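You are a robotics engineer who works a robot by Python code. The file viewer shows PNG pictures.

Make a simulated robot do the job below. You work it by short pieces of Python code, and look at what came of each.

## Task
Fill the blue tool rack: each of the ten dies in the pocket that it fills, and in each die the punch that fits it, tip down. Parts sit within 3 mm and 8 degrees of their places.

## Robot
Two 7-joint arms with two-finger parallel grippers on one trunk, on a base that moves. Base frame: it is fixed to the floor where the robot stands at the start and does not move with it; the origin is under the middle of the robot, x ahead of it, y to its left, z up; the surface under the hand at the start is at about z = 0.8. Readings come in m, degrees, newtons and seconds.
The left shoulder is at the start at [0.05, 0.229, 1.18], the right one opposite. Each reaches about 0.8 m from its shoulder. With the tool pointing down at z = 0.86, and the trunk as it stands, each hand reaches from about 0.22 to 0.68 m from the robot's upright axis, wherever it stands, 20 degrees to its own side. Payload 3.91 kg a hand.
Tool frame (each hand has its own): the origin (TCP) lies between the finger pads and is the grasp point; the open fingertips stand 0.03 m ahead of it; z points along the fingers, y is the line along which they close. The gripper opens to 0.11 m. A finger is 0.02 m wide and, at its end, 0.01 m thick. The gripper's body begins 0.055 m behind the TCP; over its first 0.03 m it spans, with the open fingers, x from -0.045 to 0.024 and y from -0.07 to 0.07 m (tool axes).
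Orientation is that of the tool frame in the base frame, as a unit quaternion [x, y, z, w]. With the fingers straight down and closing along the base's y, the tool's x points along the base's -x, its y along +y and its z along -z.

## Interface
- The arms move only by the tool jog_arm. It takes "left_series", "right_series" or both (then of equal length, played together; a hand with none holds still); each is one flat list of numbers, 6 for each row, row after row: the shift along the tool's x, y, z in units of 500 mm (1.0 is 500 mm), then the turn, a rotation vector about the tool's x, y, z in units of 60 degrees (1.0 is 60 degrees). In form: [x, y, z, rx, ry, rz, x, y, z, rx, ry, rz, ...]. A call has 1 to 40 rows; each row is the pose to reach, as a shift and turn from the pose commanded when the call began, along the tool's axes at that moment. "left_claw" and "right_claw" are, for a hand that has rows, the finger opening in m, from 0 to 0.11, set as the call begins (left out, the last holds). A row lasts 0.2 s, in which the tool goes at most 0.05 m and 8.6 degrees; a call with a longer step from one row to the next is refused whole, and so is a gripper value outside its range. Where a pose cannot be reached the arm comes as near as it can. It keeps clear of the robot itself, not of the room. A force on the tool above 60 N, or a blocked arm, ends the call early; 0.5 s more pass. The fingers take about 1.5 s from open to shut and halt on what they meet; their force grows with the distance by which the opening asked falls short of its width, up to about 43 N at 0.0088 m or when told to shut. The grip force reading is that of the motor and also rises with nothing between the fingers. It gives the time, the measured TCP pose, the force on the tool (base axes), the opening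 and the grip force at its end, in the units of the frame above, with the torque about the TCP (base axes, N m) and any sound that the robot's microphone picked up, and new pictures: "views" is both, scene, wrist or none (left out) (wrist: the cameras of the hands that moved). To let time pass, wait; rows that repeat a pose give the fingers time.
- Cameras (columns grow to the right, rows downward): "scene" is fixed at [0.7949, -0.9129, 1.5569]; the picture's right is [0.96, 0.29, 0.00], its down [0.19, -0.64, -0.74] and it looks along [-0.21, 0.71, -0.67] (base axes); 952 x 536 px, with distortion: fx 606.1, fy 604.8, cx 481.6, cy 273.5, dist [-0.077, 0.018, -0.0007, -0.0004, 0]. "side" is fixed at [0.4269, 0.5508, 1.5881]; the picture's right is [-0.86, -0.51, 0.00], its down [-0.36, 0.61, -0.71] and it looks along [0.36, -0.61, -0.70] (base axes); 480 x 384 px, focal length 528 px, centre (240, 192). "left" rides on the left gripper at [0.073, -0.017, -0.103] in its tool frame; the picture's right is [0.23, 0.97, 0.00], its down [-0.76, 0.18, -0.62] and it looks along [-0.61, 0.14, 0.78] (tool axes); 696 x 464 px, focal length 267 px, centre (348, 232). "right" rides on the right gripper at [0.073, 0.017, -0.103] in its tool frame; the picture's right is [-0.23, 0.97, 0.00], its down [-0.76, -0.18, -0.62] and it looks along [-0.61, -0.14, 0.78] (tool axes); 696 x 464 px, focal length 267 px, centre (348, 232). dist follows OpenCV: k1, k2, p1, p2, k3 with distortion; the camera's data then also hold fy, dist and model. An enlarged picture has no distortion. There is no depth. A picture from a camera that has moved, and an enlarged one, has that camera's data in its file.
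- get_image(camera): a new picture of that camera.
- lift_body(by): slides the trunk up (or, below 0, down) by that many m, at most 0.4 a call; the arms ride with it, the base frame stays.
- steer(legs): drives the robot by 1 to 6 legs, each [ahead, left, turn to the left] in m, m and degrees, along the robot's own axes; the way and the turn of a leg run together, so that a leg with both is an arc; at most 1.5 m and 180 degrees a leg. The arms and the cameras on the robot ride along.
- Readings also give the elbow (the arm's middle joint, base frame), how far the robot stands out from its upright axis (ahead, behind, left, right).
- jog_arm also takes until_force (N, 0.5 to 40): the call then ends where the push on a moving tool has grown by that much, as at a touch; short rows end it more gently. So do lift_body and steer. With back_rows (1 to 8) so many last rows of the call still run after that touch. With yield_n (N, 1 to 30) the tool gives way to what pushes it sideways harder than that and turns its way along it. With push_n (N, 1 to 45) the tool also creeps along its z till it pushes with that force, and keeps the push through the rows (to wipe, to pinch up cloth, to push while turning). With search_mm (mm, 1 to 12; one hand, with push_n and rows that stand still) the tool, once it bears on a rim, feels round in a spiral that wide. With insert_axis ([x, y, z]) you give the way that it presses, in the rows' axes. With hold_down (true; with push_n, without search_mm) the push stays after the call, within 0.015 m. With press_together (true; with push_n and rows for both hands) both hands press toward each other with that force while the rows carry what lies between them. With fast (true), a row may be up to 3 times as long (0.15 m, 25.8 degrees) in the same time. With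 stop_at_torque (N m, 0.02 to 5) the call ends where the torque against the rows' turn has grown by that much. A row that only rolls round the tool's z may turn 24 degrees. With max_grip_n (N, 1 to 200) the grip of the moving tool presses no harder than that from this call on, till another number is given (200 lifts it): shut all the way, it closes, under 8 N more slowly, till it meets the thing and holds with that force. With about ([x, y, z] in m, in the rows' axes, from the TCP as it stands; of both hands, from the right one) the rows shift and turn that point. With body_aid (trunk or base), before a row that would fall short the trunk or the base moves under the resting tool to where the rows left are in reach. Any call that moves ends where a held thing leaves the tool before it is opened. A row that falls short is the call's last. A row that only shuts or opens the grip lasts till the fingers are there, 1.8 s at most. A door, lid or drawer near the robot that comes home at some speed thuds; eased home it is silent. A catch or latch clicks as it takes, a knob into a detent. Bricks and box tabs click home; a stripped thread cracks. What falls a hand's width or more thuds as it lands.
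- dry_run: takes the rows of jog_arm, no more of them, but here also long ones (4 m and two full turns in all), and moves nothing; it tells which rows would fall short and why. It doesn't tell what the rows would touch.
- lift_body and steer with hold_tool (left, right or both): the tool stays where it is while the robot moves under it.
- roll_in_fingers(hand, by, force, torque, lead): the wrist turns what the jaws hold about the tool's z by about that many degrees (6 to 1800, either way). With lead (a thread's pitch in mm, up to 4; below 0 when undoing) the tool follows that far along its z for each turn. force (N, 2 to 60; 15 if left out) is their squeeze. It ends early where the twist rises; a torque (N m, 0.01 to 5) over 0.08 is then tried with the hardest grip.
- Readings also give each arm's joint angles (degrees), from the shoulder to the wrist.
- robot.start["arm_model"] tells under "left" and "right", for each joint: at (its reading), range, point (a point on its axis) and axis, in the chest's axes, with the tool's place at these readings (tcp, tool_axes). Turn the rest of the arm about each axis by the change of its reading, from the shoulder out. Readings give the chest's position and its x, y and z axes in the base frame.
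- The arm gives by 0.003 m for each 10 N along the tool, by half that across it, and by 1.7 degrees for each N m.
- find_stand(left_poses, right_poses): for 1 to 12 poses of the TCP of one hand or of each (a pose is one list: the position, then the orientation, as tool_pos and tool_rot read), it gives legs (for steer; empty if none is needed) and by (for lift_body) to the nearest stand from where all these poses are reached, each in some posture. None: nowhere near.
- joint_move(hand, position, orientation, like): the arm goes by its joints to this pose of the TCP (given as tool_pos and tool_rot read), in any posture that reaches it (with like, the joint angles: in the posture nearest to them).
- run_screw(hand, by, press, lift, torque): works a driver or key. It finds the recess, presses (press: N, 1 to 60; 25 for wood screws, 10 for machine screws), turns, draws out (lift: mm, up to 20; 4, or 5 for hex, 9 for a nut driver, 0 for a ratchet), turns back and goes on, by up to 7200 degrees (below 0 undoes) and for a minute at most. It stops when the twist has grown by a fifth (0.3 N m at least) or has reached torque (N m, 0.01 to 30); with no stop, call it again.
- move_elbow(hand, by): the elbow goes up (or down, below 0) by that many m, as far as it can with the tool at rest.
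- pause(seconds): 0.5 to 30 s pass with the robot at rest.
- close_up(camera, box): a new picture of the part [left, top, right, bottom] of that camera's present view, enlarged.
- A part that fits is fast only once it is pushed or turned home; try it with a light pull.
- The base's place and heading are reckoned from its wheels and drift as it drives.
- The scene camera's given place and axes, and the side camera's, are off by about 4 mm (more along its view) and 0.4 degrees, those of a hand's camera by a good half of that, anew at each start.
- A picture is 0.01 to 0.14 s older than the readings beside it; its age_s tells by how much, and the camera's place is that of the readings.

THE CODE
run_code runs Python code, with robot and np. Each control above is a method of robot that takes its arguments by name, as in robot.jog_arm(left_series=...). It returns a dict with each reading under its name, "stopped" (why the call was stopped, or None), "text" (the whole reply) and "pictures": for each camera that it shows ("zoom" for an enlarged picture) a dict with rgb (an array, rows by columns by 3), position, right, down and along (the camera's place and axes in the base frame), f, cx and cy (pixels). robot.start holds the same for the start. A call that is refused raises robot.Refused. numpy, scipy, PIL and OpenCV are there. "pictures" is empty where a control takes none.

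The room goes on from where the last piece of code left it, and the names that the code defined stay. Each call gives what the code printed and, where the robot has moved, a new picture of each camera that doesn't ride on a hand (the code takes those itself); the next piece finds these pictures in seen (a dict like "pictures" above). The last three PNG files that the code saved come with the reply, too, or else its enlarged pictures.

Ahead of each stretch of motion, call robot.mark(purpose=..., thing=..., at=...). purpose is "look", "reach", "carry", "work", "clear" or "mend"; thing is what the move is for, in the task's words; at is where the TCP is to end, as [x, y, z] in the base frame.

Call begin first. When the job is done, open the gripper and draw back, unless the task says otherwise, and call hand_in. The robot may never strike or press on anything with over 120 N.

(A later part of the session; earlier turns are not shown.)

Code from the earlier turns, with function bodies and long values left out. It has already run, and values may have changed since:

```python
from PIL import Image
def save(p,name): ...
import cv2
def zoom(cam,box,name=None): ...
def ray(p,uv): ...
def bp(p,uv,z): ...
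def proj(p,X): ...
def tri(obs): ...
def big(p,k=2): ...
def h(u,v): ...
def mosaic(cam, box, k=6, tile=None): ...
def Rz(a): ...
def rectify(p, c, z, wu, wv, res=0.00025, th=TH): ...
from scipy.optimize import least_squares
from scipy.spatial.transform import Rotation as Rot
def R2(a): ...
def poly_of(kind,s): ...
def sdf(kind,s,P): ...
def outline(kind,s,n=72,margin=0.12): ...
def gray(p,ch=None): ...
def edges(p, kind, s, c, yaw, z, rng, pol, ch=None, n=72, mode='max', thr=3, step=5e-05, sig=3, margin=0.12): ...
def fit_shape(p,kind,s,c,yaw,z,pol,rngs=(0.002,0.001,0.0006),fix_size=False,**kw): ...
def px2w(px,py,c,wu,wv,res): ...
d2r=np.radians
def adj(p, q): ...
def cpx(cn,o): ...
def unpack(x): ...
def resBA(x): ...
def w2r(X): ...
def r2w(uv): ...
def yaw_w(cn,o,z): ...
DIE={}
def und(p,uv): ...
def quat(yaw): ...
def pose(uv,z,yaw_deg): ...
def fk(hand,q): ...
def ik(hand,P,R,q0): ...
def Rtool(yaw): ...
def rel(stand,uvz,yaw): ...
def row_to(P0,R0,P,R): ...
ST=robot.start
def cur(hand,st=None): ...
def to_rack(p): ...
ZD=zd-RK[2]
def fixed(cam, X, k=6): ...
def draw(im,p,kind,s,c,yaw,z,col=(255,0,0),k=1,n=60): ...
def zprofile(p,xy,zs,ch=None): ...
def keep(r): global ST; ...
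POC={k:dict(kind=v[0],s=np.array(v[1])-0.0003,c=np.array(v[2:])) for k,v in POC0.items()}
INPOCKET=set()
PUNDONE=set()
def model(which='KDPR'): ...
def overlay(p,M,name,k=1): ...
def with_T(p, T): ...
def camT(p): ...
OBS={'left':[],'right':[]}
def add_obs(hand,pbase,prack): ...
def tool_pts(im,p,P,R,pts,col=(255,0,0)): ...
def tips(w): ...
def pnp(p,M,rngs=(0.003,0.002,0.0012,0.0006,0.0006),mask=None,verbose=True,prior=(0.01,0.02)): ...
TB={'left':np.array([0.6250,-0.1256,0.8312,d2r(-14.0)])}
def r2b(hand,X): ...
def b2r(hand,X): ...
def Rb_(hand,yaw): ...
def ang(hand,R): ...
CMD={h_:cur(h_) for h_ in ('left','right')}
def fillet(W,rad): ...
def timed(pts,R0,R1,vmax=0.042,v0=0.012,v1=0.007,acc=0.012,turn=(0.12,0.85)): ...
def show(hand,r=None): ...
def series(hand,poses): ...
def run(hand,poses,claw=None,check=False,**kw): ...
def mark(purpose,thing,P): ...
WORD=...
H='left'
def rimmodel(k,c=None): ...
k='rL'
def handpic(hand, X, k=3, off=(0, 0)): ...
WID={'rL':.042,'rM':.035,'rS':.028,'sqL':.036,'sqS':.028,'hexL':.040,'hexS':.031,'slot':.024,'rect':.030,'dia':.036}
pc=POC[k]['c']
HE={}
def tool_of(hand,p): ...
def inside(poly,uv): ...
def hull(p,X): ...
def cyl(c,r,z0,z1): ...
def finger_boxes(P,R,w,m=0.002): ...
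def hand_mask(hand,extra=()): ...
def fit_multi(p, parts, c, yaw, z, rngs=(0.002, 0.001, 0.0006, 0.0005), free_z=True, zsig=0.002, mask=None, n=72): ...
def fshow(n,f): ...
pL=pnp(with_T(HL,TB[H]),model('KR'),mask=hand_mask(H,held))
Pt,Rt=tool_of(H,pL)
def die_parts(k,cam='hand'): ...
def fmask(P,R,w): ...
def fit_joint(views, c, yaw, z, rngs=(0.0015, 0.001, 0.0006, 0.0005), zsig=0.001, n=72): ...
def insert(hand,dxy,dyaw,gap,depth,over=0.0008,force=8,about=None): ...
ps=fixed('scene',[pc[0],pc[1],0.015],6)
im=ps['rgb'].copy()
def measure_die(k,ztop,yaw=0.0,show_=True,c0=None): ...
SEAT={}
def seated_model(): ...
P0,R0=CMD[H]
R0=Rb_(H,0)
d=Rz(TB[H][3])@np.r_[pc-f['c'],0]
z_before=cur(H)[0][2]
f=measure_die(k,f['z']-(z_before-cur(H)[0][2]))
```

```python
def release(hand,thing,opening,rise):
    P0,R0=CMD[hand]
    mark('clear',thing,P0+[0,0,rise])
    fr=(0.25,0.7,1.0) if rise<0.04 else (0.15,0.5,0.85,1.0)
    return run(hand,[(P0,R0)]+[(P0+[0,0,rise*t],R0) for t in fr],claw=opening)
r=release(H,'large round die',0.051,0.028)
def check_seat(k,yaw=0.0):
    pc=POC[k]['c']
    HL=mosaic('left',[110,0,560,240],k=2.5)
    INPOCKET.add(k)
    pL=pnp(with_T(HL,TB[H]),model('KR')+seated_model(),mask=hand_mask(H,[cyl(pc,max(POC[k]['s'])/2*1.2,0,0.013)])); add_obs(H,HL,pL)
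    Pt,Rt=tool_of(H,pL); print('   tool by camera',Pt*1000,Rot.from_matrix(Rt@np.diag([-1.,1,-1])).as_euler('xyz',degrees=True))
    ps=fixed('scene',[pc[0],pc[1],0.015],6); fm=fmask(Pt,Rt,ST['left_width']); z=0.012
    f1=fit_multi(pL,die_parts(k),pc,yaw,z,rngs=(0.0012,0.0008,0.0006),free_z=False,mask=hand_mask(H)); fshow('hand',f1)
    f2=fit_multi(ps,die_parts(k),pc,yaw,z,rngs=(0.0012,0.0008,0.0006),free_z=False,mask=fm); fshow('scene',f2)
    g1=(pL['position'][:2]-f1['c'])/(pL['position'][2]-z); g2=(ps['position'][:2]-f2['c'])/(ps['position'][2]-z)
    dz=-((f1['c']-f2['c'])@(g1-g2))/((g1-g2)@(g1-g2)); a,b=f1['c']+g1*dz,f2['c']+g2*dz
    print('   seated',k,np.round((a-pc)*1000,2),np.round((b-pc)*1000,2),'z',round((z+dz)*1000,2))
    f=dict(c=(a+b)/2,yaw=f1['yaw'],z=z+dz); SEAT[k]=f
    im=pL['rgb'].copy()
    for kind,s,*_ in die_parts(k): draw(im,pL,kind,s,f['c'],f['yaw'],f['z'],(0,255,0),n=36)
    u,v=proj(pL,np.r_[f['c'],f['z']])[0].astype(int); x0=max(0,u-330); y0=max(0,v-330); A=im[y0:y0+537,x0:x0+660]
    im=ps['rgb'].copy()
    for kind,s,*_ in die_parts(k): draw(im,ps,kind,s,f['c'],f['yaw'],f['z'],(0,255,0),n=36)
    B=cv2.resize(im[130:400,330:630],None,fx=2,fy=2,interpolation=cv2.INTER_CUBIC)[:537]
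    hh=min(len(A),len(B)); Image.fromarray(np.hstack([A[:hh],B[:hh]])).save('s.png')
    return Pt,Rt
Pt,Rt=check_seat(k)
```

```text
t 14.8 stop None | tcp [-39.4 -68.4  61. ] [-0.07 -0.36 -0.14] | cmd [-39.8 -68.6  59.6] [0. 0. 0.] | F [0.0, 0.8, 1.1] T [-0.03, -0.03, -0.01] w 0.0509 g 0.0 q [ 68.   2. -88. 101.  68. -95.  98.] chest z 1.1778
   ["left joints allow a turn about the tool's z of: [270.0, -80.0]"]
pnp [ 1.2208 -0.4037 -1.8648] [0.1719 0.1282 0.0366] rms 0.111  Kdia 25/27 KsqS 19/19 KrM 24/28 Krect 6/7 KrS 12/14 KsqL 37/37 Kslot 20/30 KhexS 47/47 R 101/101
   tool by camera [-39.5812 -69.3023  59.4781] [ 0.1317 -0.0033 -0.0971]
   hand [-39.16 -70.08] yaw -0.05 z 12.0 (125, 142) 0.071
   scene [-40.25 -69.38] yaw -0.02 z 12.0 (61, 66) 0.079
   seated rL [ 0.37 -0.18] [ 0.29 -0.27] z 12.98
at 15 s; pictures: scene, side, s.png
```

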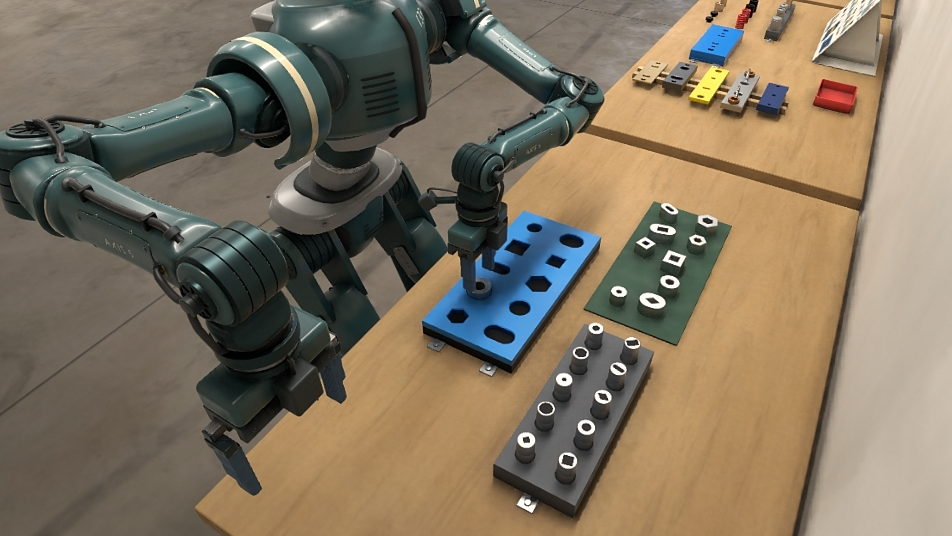

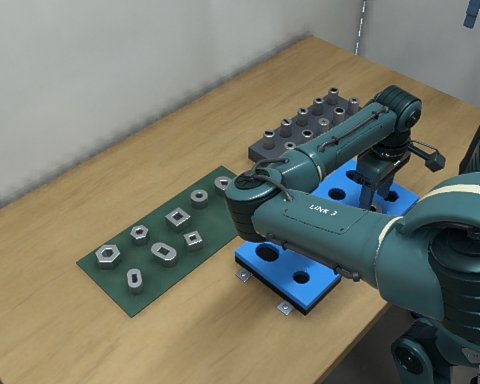

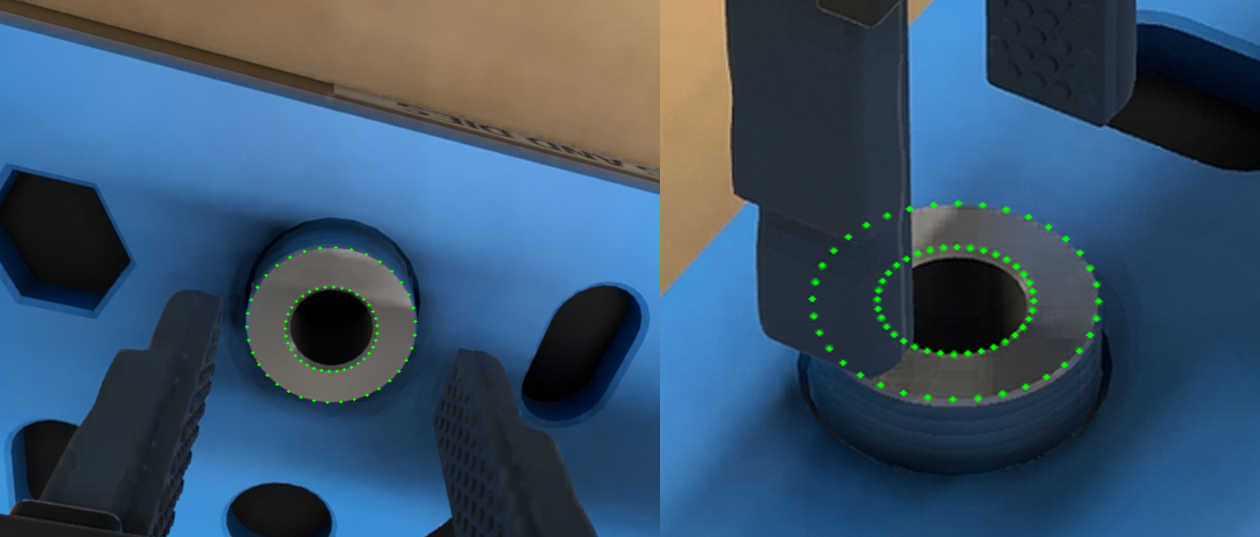

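```python
HE['left']=(HE['left'][0]+[0,0.00045,0],HE['left'][1])
for ob in OBS['left']:
    Pc_,Rc=ob['cr']; R=Rc@HE['left'][1].T; P=Pc_-R@HE['left'][0]
    print(np.round(P*1000,1),np.round(Rot.from_matrix(R@np.diag([-1.,1,-1])).as_euler('xyz',degrees=True),2),'reading',np.round(b2r('left',ob['tcp'][0])*1000,1),np.round(ang('left',ob['tcp'][1]),2))
DH=0.025; ZS=0.013; GD=0.0098
def sync(hand):
    # the commanded pose, from the last camera fix (hand free of contact)
    Pc_,Rc=OBS[hand][-1]['cr']; R=Rc@HE[hand][1].T; P=Pc_-R@HE[hand][0]
    d=r2b(hand,P)-CMD[hand][0]; print('   sync',np.round(d*1000,2)); CMD[hand]=(r2b(hand,P),CMD[hand][1])
def verify_die(k):
    v=DIE[k]; ps=fixed('scene',np.r_[v['c'],ZD],6)
    f=fit_multi(ps,[(v['kind'],v['s'],-1,0,'max',20)],v['c'],d2r(v['yaw']),ZD,rngs=(0.0015,0.0008),free_z=False)
    d=np.linalg.norm(f['c']-v['c']); print('   ',k,'on mat: off',round(d*1000,2),'yaw',round(np.degrees(f['yaw'])-v['yaw'],1),f['n'])
    im=ps['rgb'].copy(); draw(im,ps,v['kind'],v['s'],v['c'],d2r(v['yaw']),ZD); Image.fromarray(im).save('v.png')
    return d<0.001 and f['n'][0]>25
def reach_die(k,psi,opening=None):
    c=DIE[k]['c']; P0,R0=CMD[H]
    Pend=r2b(H,[c[0],c[1],ZD-GD+0.03]); ztop=r2b(H,[0,0,0.070])[2]
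    mid=np.r_[P0[:2]*0.75+Pend[:2]*0.25,ztop]
    poses=timed(fillet([P0,mid,np.r_[Pend[:2],ztop],Pend],[(0.05,0.05),(0.06,0.034)]),R0,Rb_(H,psi),v0=0.014,v1=0.005,turn=(0.05,0.75))
    mark('reach',WORD[k]+' die',Pend)
    r=run(H,poses,claw=opening or WID[k]+0.012,check=True)
    assert not r['stopped']
    p=with_T(handpic(H,[c[0],c[1],ZD],3),TB[H]); v=DIE[k]
    f=fit_multi(p,die_parts(k),c,d2r(v['yaw']),ZD,rngs=(0.003,0.002,0.001,0.0006),free_z=False); fshow('at grasp',f)
    im=p['rgb'].copy(); draw(im,p,v['kind'],v['s'],f['c'],f['yaw'],ZD); Image.fromarray(im).save('g.png')
    assert np.linalg.norm(f['c']-c)<0.003 and f['n'][0]>50
def carry_die(k,psi_end,gap=0.004):
    r=run(H,[CMD[H]],claw=WID[k]-0.012)
    assert abs(ST['left_width']-WID[k]+0.001)<0.003
    P0,R0=CMD[H]; pc=POC[k]['c']; zt=0.03-GD+DH
    Pend=r2b(H,[pc[0],pc[1],zt+gap]); ztop=r2b(H,[0,0,zt+0.036])[2]
    poses=timed(fillet([P0,np.r_[P0[:2],ztop],np.r_[Pend[:2],ztop],Pend],[(0.034,0.06),(0.05,0.02)]),R0,Rb_(H,psi_end),v0=0.008,v1=0.004,turn=(0.15,0.8))
    mark('carry',WORD[k]+' die',Pend-[0,0,gap+0.012])
    r=run(H,poses,check=True); assert not r['stopped']
    return measure_die(k,DH+gap)
def insert(hand,dxy,dyaw,gap,depth,over=0.001,force=15,lead=0.003,slow=0.0022):
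    P0,R0=CMD[hand]; d=Rz(TB[hand][3])@np.r_[dxy,0]; R1=Rz(dyaw)@R0
    tot=gap+depth+over
    zs=[gap*0.45,gap]; n=int(np.ceil(lead/slow)); zs+=list(gap+lead*np.arange(1,n+1)/n)
    n=int(np.ceil((tot-0.0018-zs[-1])/0.0049)); zs+=list(np.linspace(zs[-1],tot-0.0018,n+1)[1:])+[tot]
    return run(hand,[(P0+d-[0,0,z],R1) for z in zs],until_force=force)
sync(H)
k='rS'; assert verify_die(k)
reach_die(k,0)
f=carry_die(k,0)
```

```text
[ 42.  141.1 233. ] [ 0.26  0.3  -0.31] reading [ 40.  142.5 232.8] [-0.14  0.21 -0.14]
[175.8 122.6  37.7] [ 0.01  0.18 -0.18] reading [176.5 123.   39.4] [-0.13  0.1  -0.14]
[-41.5 -70.2  48.8] [ 0.15  0.05 -0.12] reading [-40.4 -69.3  49.1] [ 0.03 -0.23 -0.14]
[-39.1 -70.2  42.8] [ 0.15  0.03 -0.12] reading [-39.3 -68.9  42.8] [-0.09 -0.24 -0.14]
[-39.3 -70.3  33.4] [ 0.27 -0.09 -0.11] reading [-39.3 -68.8  34.7] [ 0.17 -0.44 -0.14]
[-39.6 -69.8  59.5] [ 0.13 -0.   -0.1 ] reading [-39.4 -68.4  61. ] [-0.07 -0.36 -0.14]
   sync [-0.08 -1.15 -0.12]
    rS on mat: off 0.09 yaw -0.0 (72, 72)
 t 17.2 stop None | tcp [171.   56.3  16.4] [-0.09 -0.24 -0.14] | cmd [170.   56.1  17.1] [ 0.  0. -0.] | F [-0.4, -0.4, -0.7] T [0.03, 0.02, -0.02] w 0.0401 g 0.1 q [ 70.  13. -84.  68.  71. -84.  55.] chest z 1.1777
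   ["left joints allow a turn about the tool's z of: [230.0, -120.0]"]
   at grasp [172.09  55.47] yaw -2.02 z -3.11 (122, 142) 0.121
 t 18.1 stop None | tcp [170.   56.7  18. ] [-0.09 -0.24 -0.14] | cmd [170.   56.1  17.1] [ 0.  0. -0.] | F [-1.4, -0.8, 0.8] T [-0.04, 0.03, -0.03] w 0.0266 g 43.1 q [ 70.  13. -84.  68.  71. -84.  55.] chest z 1.1777
   ["left joints allow a turn about the tool's z of: [230.0, -120.0]"]
 t 20.7 stop None | tcp [-39.7 139.   49.7] [ 0.03 -0.23 -0.14] | cmd [-40.  140.   49.2] [ 0.  0. -0.] | F [-0.5, -0.9, -1.1] T [0.0, -0.03, -0.01] w 0.0266 g 43.4 q [ 65.  43. -86. 128.  67. -90.  84.] chest z 1.1773
   ["left joints allow a turn about the tool's z of: [260.0, -90.0]"]
pnp [ 0.6294  0.1406 -1.7958] [-0.0395  0.2614 -0.0161] rms 0.07  Kdia 10/12 KsqS 16/16 KhexL 15/15 KrS 16/16 KsqL 48/48 Kslot 8/18 R 34/34
   tool by camera [-39.6064 138.9531  48.2361] [ 0.1361  0.1635 -0.1282]
   hand [-39.69 138.85] yaw 0.11 z 29.0 (124, 139) 0.088
   scene [-39.46 138.33] yaw 0.12 z 29.0 (28, 29) 0.076
   both [-39.5  138.89] [-39.64 138.74] z 28.67
at 21 s; pictures: scene, side, v.png, g.png, a.png
```

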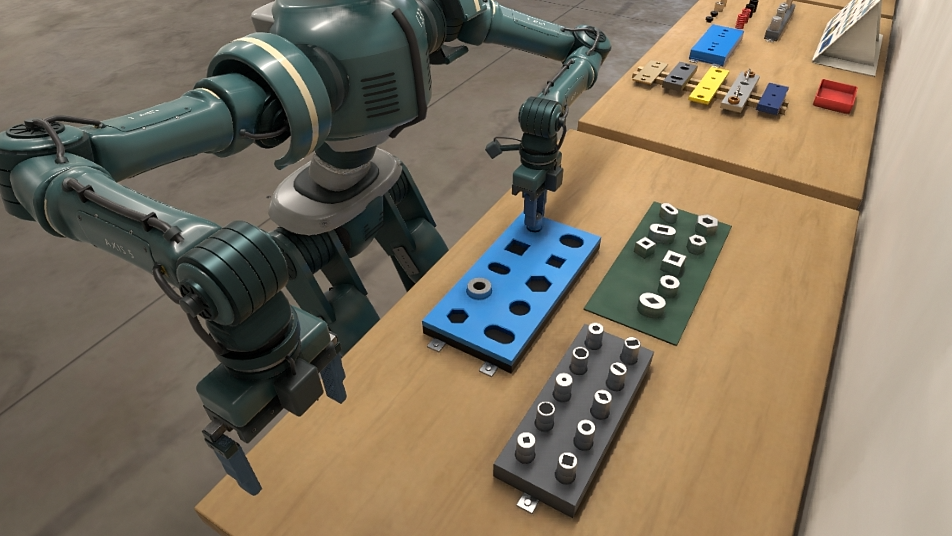

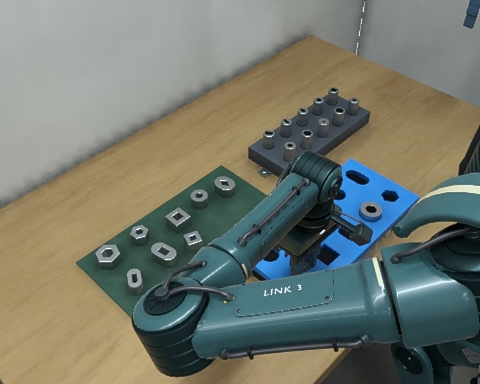

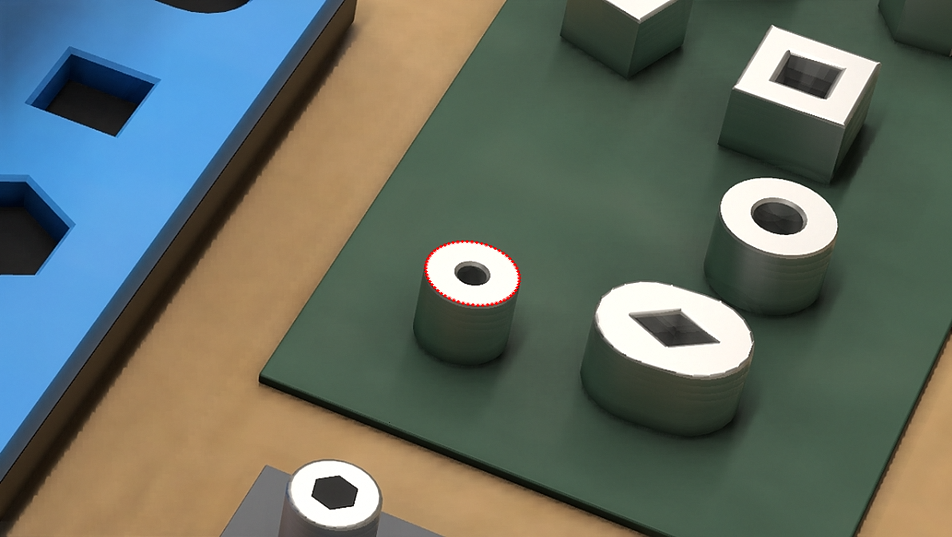

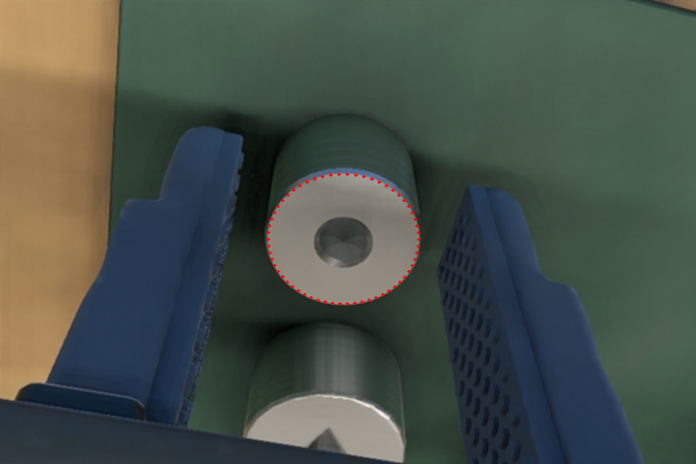

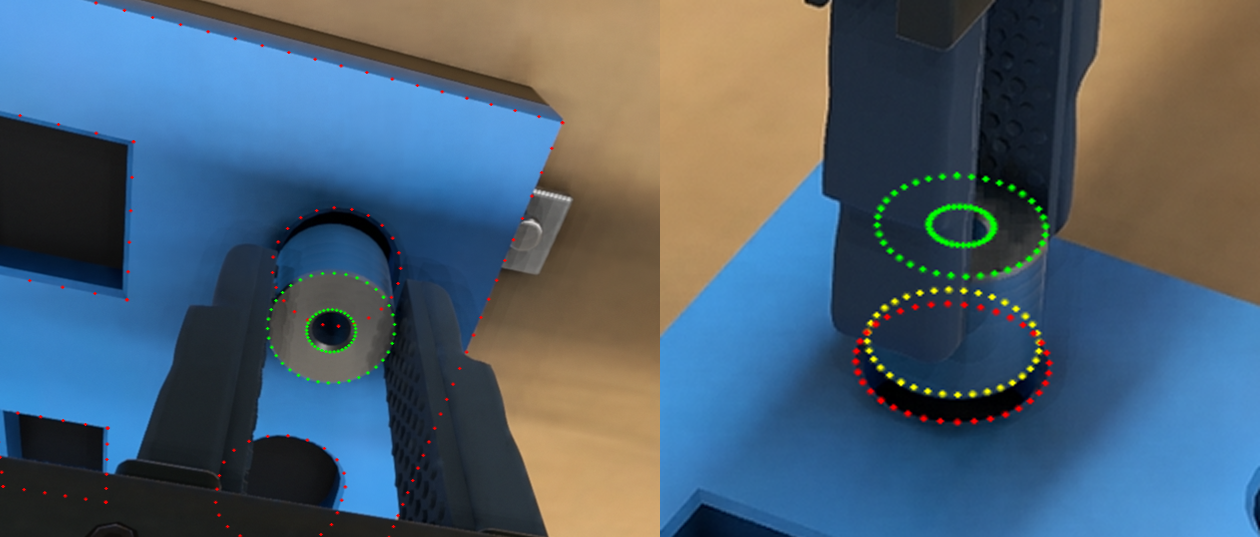

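```python
def seat_die(k,f,gain=0.85,useyaw=True):
    pc=POC[k]['c']; assert f['miss']<0.0006 and np.linalg.norm(pc-f['c'])<0.004
    dyaw=0 if DIE[k]['kind']=='cir' or not useyaw else -f['yaw']
    z0=cur(H)[0][2]; tgt=CMD[H][0]+Rz(TB[H][3])@np.r_[(pc-f['c'])*gain,0]
    r=insert(H,(pc-f['c'])*gain,dyaw,f['z']-DH,0.012)
    down=z0-cur(H)[0][2]; print('   went down',round(down*1000,1),'of',round((f['z']-ZS)*1000,1))
    return down>f['z']-ZS-0.002
def finish_die(k):
    release(H,WORD[k]+' die',WID[k]+0.009,0.028); check_seat(k); sync(H)
if seat_die(k,f): finish_die(k)
```

```text
t 22.3 stop None | tcp [-39.9 140.2  33.3] [-0.09 -0.24 -0.14] | cmd [-40.4 141.   32.5] [ 0.  0. -0.] | F [0.1, 0.5, 2.0] T [0.02, 0.02, 0.03] w 0.0266 g 43.3 q [ 63.  43. -88. 127.  64. -89.  84.] chest z 1.1773
   ["left joints allow a turn about the tool's z of: [270.0, -100.0]"]
   went down 16.4 of 15.7
 t 23.8 stop None | tcp [-39.7 140.4  60.6] [-0.09 -0.24 -0.14] | cmd [-40.4 141.   60.5] [ 0.  0. -0.] | F [-0.4, 0.2, 0.3] T [0.0, 0.01, 0.01] w 0.0367 g 0.0 q [ 66.  43. -86. 129.  69. -91.  85.] chest z 1.1787
   ["left joints allow a turn about the tool's z of: [260.0, -90.0]"]
pnp [-0.2555 -0.0284 -0.    ] [ 0.0975  0.339  -0.0242] rms 0.088  Kdia 12/20 KsqS 16/16 KhexL 22/22 KsqL 48/48 Kslot 12/24 R 41/41
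   tool by camera [-40.0605 140.3348  60.5971] [ 0.176   0.121  -0.0902]
   hand [-39.37 140.39] yaw -0.06 z 12.0 (117, 142) 0.069
   scene [-40.59 141.42] yaw 0.04 z 12.0 (49, 57) 0.079
   seated rS [0.13 0.27] [-0.    0.15] z 13.05
   sync [ 0.13 -0.72  0.07]
at 24 s; pictures: scene, side, s.png
```

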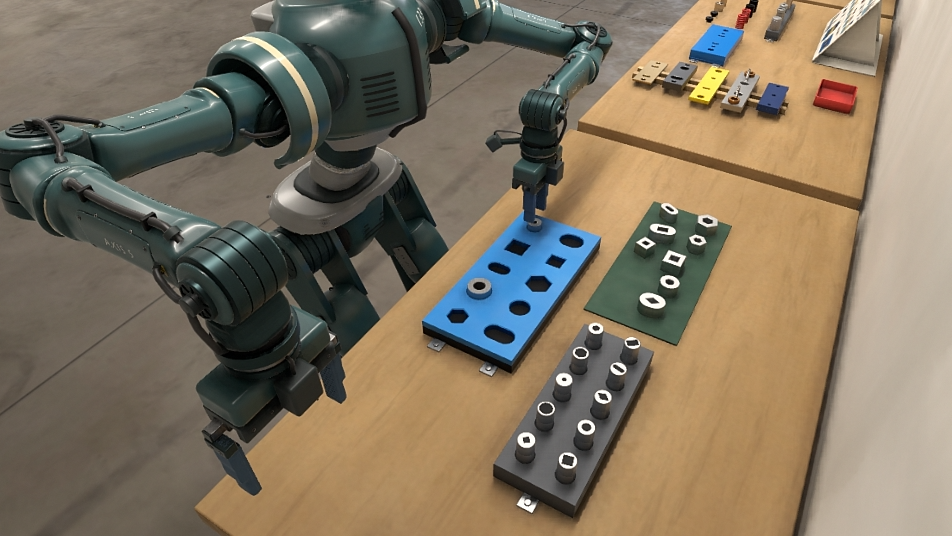

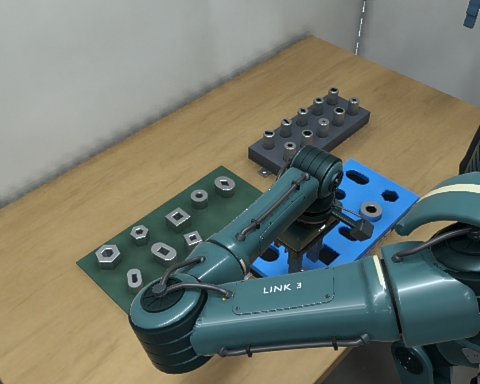

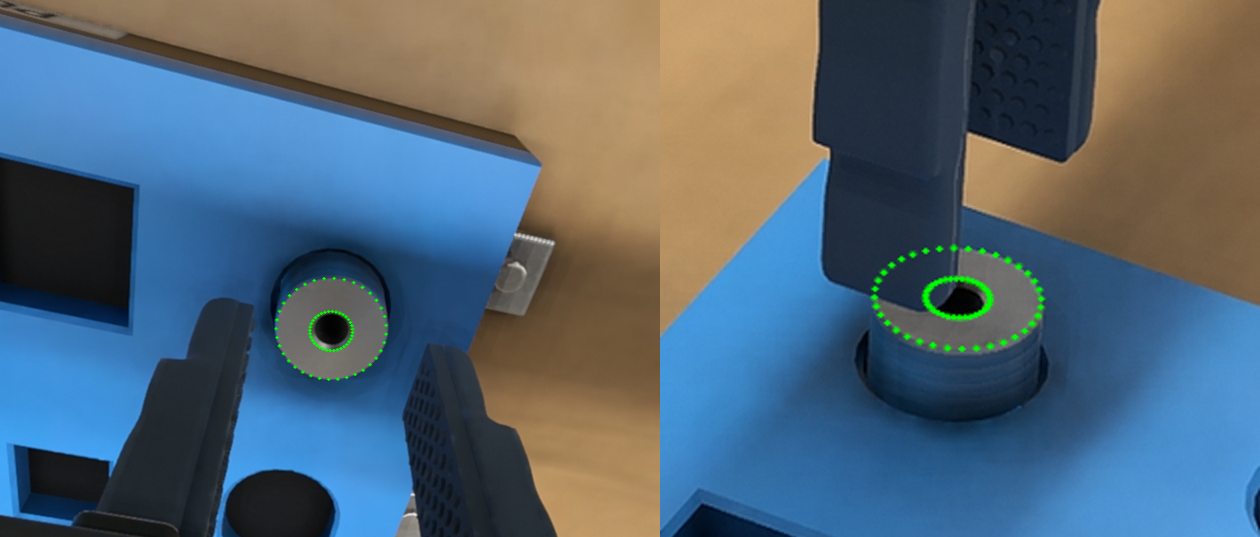

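```python
def clearance(k,c,psi,opening,others):
    pts=np.array([(x,sy*y) for x in np.linspace(-.01,.01,9) for sy in (-1,1) for y in (opening/2,opening/2+.006,opening/2+.012)])@R2(d2r(psi)).T+c
    return min([np.min(sdf(DIE[j]['kind'],DIE[j]['s']+0.001,(pts-cj)@R2(yj))) for j,cj,yj in others if j!=k]+[1])
PLAN=[('sqS',DIE['sqS']['yaw'],0),('dia',4.2,0),('rM',0,0),('sqL',-0.8,0),('rect',11.5,0),('slot',-31,0),('hexS',34.2-30,-30),('hexL',13.8-30,-30)]
DIE['dia']['yaw']=4.2; DIE['hexS']['yaw']=34.2
rem=[p_[0] for p_ in PLAN]
for k,psi,pe in PLAN:
    a=clearance(k,DIE[k]['c'],psi,WID[k]+.012,[(j,DIE[j]['c'],d2r(DIE[j]['yaw'])) for j in rem])
    b=clearance(k,POC[k]['c'],pe,WID[k]+.009,[(j,POC[j]['c'],0) for j in POC]); rem.remove(k)
    print(k,round(a*1000),round(b*1000))
k,psi,pe=PLAN[0]; assert verify_die(k)
reach_die(k,psi)
f=carry_die(k,pe)
```

```text
sqS 8 14
dia 8 21
rM 14 11
sqL 24 21
rect 24 21
slot 34 20
hexS 15 17
hexL 1000 17
    sqS on mat: off 0.51 yaw -0.3 (54, 72)
 t 26.0 stop None | tcp [166.3 209.8  18.4] [ -0.01  -0.36 -20.44] | cmd [165.7 210.2  17.1] [  0.     0.   -20.45] | F [-0.8, -0.7, -0.7] T [-0.02, -0.01, -0.01] w 0.0397 g 0.0 q [ 70.  36. -84.  81.  75. -81.  25.] chest z 1.177
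   ["left joints allow a turn about the tool's z of: [190.0, -150.0]"]
   at grasp [166.12 210.63] yaw -20.56 z -3.11 (117, 143) 0.079
 t 26.5 stop None | tcp [166.2 210.1  18.4] [ -0.01  -0.36 -20.44] | cmd [165.7 210.2  17.1] [  0.     0.   -20.45] | F [0.6, 0.2, 0.2] T [0.0, 0.01, 0.02] w 0.027 g 42.9 q [ 70.  36. -84.  81.  75. -81.  25.] chest z 1.177
   ["left joints allow a turn about the tool's z of: [190.0, -150.0]"]
 t 29.0 stop None | tcp [38.6 70.3 48.9] [ 0.24 -0.09  0.22] | cmd [40.  70.  49.2] [ 0.  0. -0.] | F [-0.3, -0.1, -1.4] T [0.02, 0.03, -0.02] w 0.0271 g 43.1 q [ 69.  27. -86. 106.  71. -90.  79.] chest z 1.1772
   ["left joints allow a turn about the tool's z of: [250.0, -110.0]"]
pnp [-0.5688  0.7816 -1.5652] [0.2399 0.0308 0.0584] rms 0.08  Kdia 29/40 KhexL 45/45 KrM 15/18 KsqL 27/27 Kslot 14/14 R 54/54 SrS 48/48
   tool by camera [38.9262 69.8667 49.1694] [0.3432 0.0509 0.1351]
   hand [39.18 69.91] yaw -0.27 z 29.0 (98, 139) 0.099
   scene [37.71 70.29] yaw 0.18 z 29.0 (22, 30) 0.042
   both [38.64 69.79] [38.13 69.26] z 29.91
at 29 s; pictures: scene, side, v.png, g.png, a.png
```

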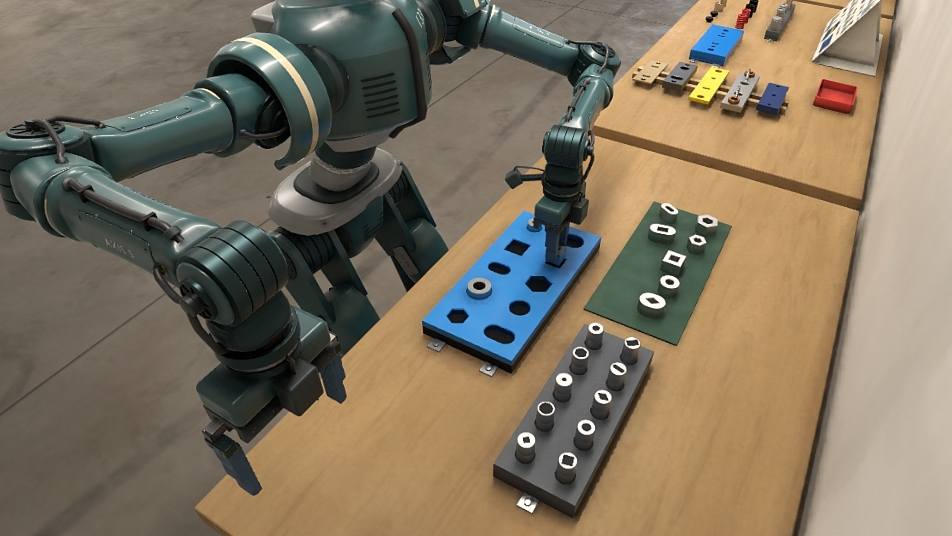

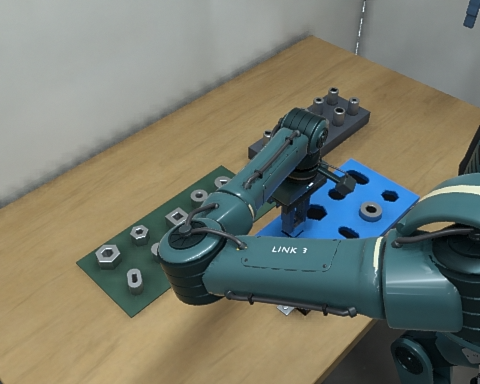

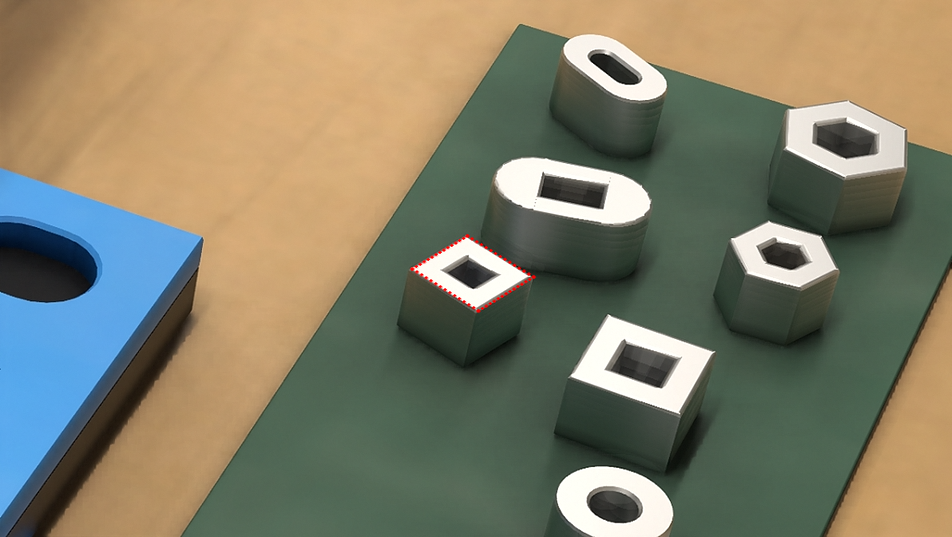

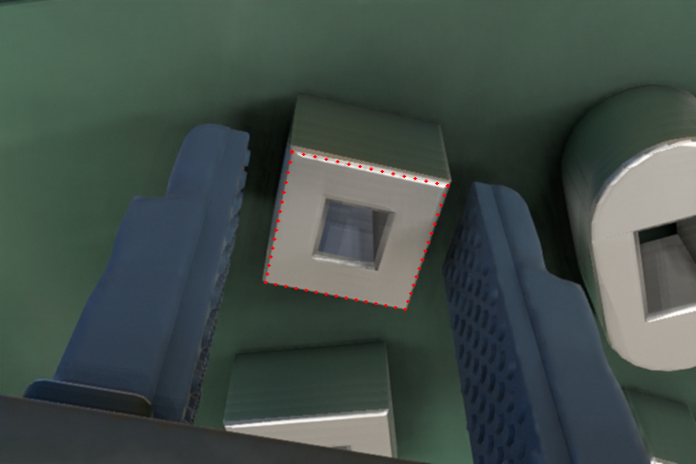

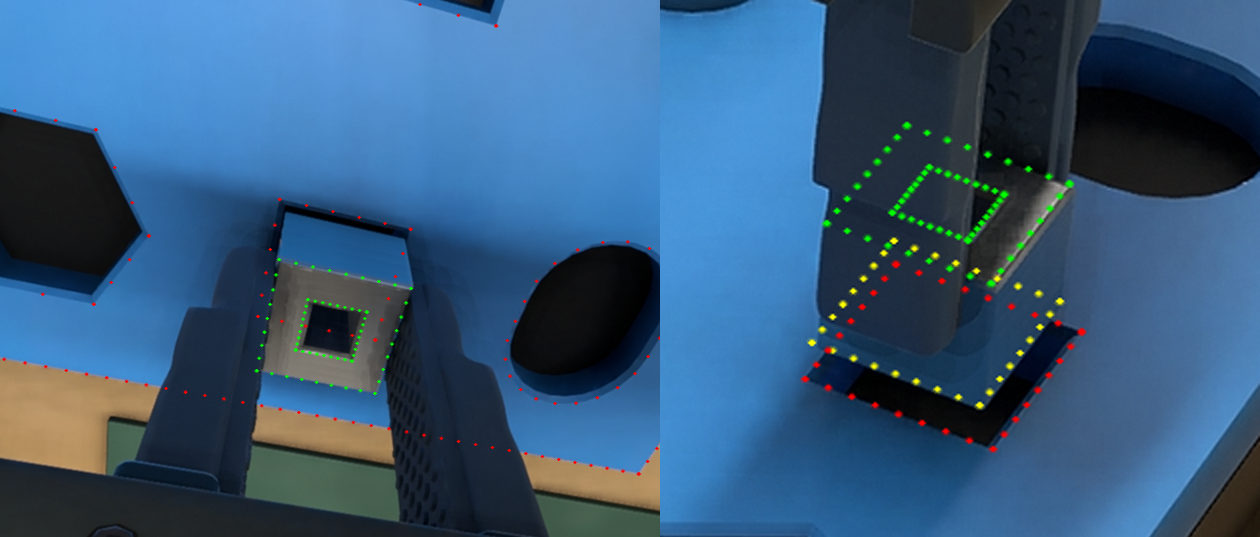

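```python
def settle(f):
    # weigh the two-view height against the height known from the grasp
    zp=f['Pt'][2]-0.0199; good=f['miss']<0.0003 and f['f2']['n'][0]>35 and abs(f['z']-zp)<0.0012
    z=0.7*f['z']+0.3*zp if good else zp
    f1=f['f1']; g1=(f['pL']['position'][:2]-f1['c'])/(f['pL']['position'][2]-f1['z'])
    g=dict(f); g['c']=f1['c']+g1*(z-f1['z']); g['z']=z; g['miss']=0
    print('   using',np.round(g['c']*1000,2),round(z*1000,2),'two views' if good else 'hand camera'); return g
f=settle(f)
if seat_die(k,f,useyaw=False): finish_die(k)
```

```text
using [39.02 69.88] 29.27 hand camera
 t 30.6 stop None | tcp [41.  70.4 33.4] [ 0.13 -0.1   0.22] | cmd [40.8 70.1 31.9] [ 0.  0. -0.] | F [-1.6, 1.3, 2.4] T [0.0, -0.02, -0.04] w 0.0271 g 43.1 q [ 68.  26. -87. 105.  69. -89.  78.] chest z 1.1773
   ["left joints allow a turn about the tool's z of: [250.0, -110.0]"]
   went down 15.5 of 16.3
 t 32.5 stop None | tcp [41.  70.7 60.2] [ 0.13 -0.1   0.22] | cmd [40.8 70.1 59.9] [ 0.  0. -0.] | F [-0.1, -0.6, -0.1] T [-0.04, -0.01, -0.01] w 0.0373 g 0.0 q [ 70.  27. -85. 107.  72. -92.  79.] chest z 1.1772
   ["left joints allow a turn about the tool's z of: [250.0, -100.0]"]
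pnp [-0.0711 -0.32   -1.7731] [0.1212 0.0675 0.0069] rms 0.084  Kdia 27/35 KhexL 46/46 KrM 16/23 KsqL 26/26 Kslot 13/13 R 64/64 SrS 48/48
   tool by camera [40.829  70.3094 58.9166] [0.3073 0.0781 0.1426]
   hand [40.88 70.01] yaw 0.04 z 12.0 (86, 142) 0.081
   scene [39.22 70.03] yaw 3.11 z 12.0 (32, 58) 0.092
   seated sqS [ 0.47 -0.08] [-0.4 -0.9] z 12.84
   sync [ 0.04  0.2  -1.01]
at 33 s; pictures: scene, side, s.png
```

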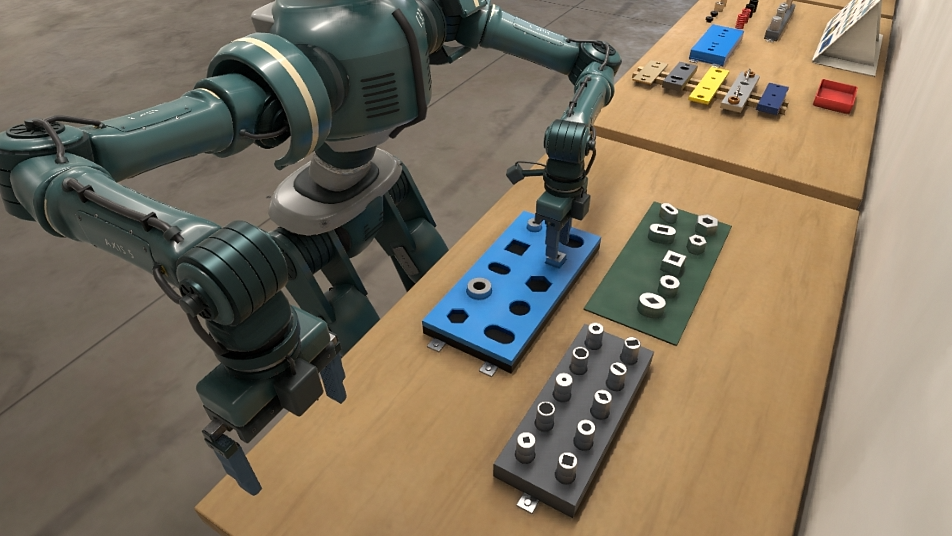

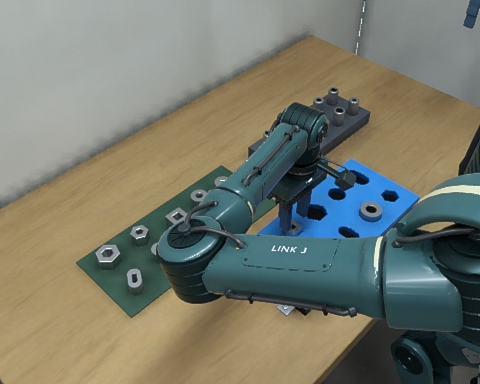

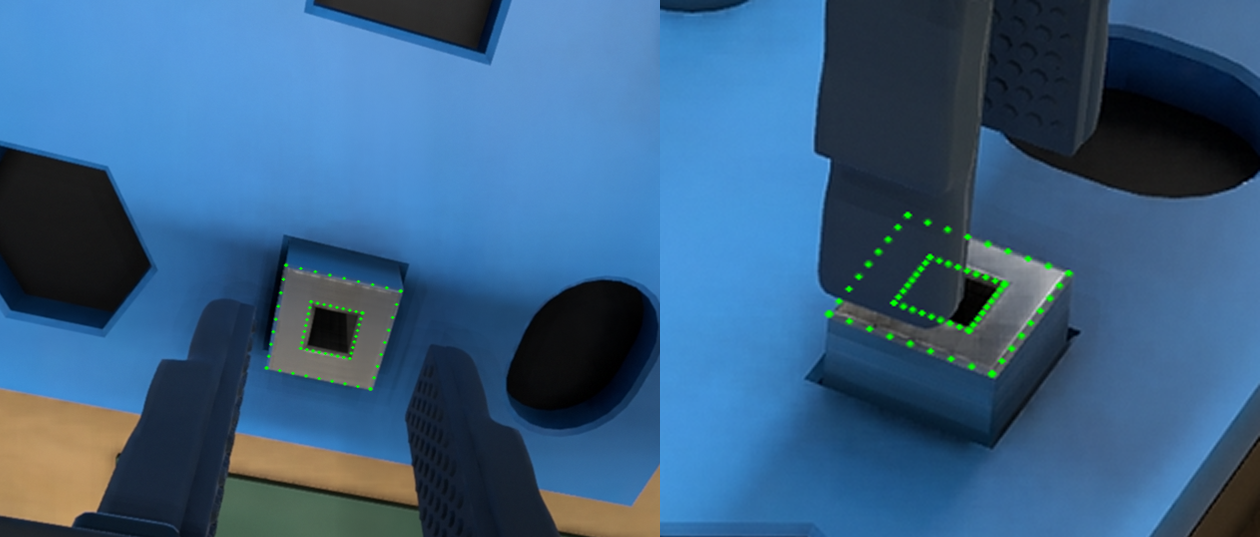

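```python
SEAT['sqS']=dict(c=np.array([0.0403,0.0699]),yaw=0.0,z=ZS)
def seat_die(k,f,useyaw=True,keep_=0.4):
    pc=POC[k]['c']; assert np.linalg.norm(pc-f['c'])<0.004
    resid=f['Pt'][:2]-b2r(H,CMD[H][0])[:2]
    d=pc-f['c']+resid*(1-keep_)
    dyaw=0 if DIE[k]['kind']=='cir' or not useyaw or abs(f['yaw'])<d2r(0.4) else -f['yaw']
    print('   correct',np.round(d*1000,2),round(np.degrees(dyaw),2))
    z0=cur(H)[0][2]
    r=insert(H,d,dyaw,f['z']-DH,0.012)
    down=z0-cur(H)[0][2]; print('   went down',round(down*1000,1),'of',round((f['z']-ZS)*1000,1))
    return down>f['z']-ZS-0.002 and not r['stopped']
def check_seat(k,yaw=0.0):
    pc=POC[k]['c']
    HL=mosaic('left',[110,0,560,240],k=2.5)
    INPOCKET.add(k)
    pL=pnp(with_T(HL,TB[H]),model('KR')+seated_model(),mask=hand_mask(H,[cyl(pc,max(POC[k]['s'])/2*1.2,0,0.014)])); add_obs(H,HL,pL)
    Pt,Rt=tool_of(H,pL); print('   tool by camera',Pt*1000,Rot.from_matrix(Rt@np.diag([-1.,1,-1])).as_euler('xyz',degrees=True))
    ps=fixed('scene',[pc[0],pc[1],0.015],6); fm=fmask(Pt,Rt,ST['left_width']); z=ZS
    f1=fit_multi(pL,die_parts(k),pc,yaw,z,rngs=(0.0012,0.0008,0.0006),free_z=False,mask=hand_mask(H)); fshow('seated, hand',f1)
    f2=fit_multi(ps,die_parts(k),pc,yaw,z,rngs=(0.0008,0.0006),free_z=False,mask=fm); fshow('seated, scene',f2)
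    f=SEAT[k]=dict(c=f1['c'],yaw=f1['yaw'],z=z)
    im=pL['rgb'].copy()
    for kind,s,*_ in die_parts(k): draw(im,pL,kind,s,f['c'],f['yaw'],f['z'],(0,255,0),n=36)
    u,v=proj(pL,np.r_[f['c'],f['z']])[0].astype(int); x0=max(0,u-330); y0=max(0,v-330); A=im[y0:y0+537,x0:x0+660]
    im=ps['rgb'].copy()
    for kind,s,*_ in die_parts(k): draw(im,ps,kind,s,f['c'],f['yaw'],f['z'],(0,255,0),n=36)
    B=cv2.resize(im[130:400,330:630],None,fx=2,fy=2,interpolation=cv2.INTER_CUBIC)[:537]
    hh=min(len(A),len(B)); Image.fromarray(np.hstack([A[:hh],B[:hh]])).save('s.png')
    assert np.linalg.norm(f1['c']-pc)<0.0012
def sync(hand,g=0.6):
    Pc_,Rc=OBS[hand][-1]['cr']; R=Rc@HE[hand][1].T; P=Pc_-R@HE[hand][0]
    d=r2b(hand,P)-CMD[hand][0]; print('   sync',np.round(d*1000,2)); CMD[hand]=(CMD[hand][0]+g*d,CMD[hand][1])
CMD[H]=(CMD[H][0]+[0,0,0.0005],CMD[H][1])
k,psi,pe=PLAN[1]; assert verify_die(k)
reach_die(k,psi)
f=settle(carry_die(k,pe))
```

```text
dia on mat: off 0.25 yaw 1.0 (42, 72)
 t 34.6 stop None | tcp [229.4  63.7  17.1] [ 0.26 -0.32  4.24] | cmd [228.6  64.1  17.1] [0.  0.  4.2] | F [0.0, -0.5, -0.4] T [-0.04, 0.02, -0.02] w 0.0483 g 0.0 q [ 72.   4. -82.  45.  72. -82.  45.] chest z 1.1773
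   ["left joints allow a turn about the tool's z of: [210.0, -130.0]"]
   at grasp [230.68  63.66] yaw 4.97 z -3.11 (76, 144) 0.064
 t 35.4 stop None | tcp [229.5  64.1  17.3] [ 0.26 -0.32  4.24] | cmd [228.6  64.1  17.1] [0.  0.  4.2] | F [0.7, 1.0, 0.2] T [-0.01, 0.0, -0.01] w 0.0358 g 43.0 q [ 72.   4. -82.  45.  72. -82.  45.] chest z 1.1773
   ["left joints allow a turn about the tool's z of: [210.0, -130.0]"]
 t 37.8 stop None | tcp [ 42.8 138.2  49.1] [ 0.01 -0.11  0.11] | cmd [ 40.  140.   49.2] [ 0.  0. -0.] | F [0.2, -0.8, -2.2] T [0.04, -0.02, 0.01] w 0.0357 g 42.6 q [ 67.  39. -83. 112.  70. -89.  72.] chest z 1.1778
   ["left joints allow a turn about the tool's z of: [250.0, -110.0]"]
pnp [-0.0086 -1.7267 -1.4717] [ 0.3248 -0.17   -0.0201] rms 0.08  Kdia 10/10 KhexL 20/20 KsqL 14/14 R 39/39 SrS 29/29 SsqS 29/48
   tool by camera [ 40.7804 138.2018  48.9254] [ 0.2622 -0.2527  0.0579]
   hand [ 40.65 138.37] yaw 1.0 z 29.0 (62, 134) 0.089
   scene [ 39.7  139.17] yaw 0.23 z 29.0 (33, 50) 0.089
   both [ 40.17 138.25] [ 40.07 138.16] z 29.81
   using [ 40.64 138.36] 29.03 hand camera
at 38 s; pictures: scene, side, v.png, g.png, a.png
```

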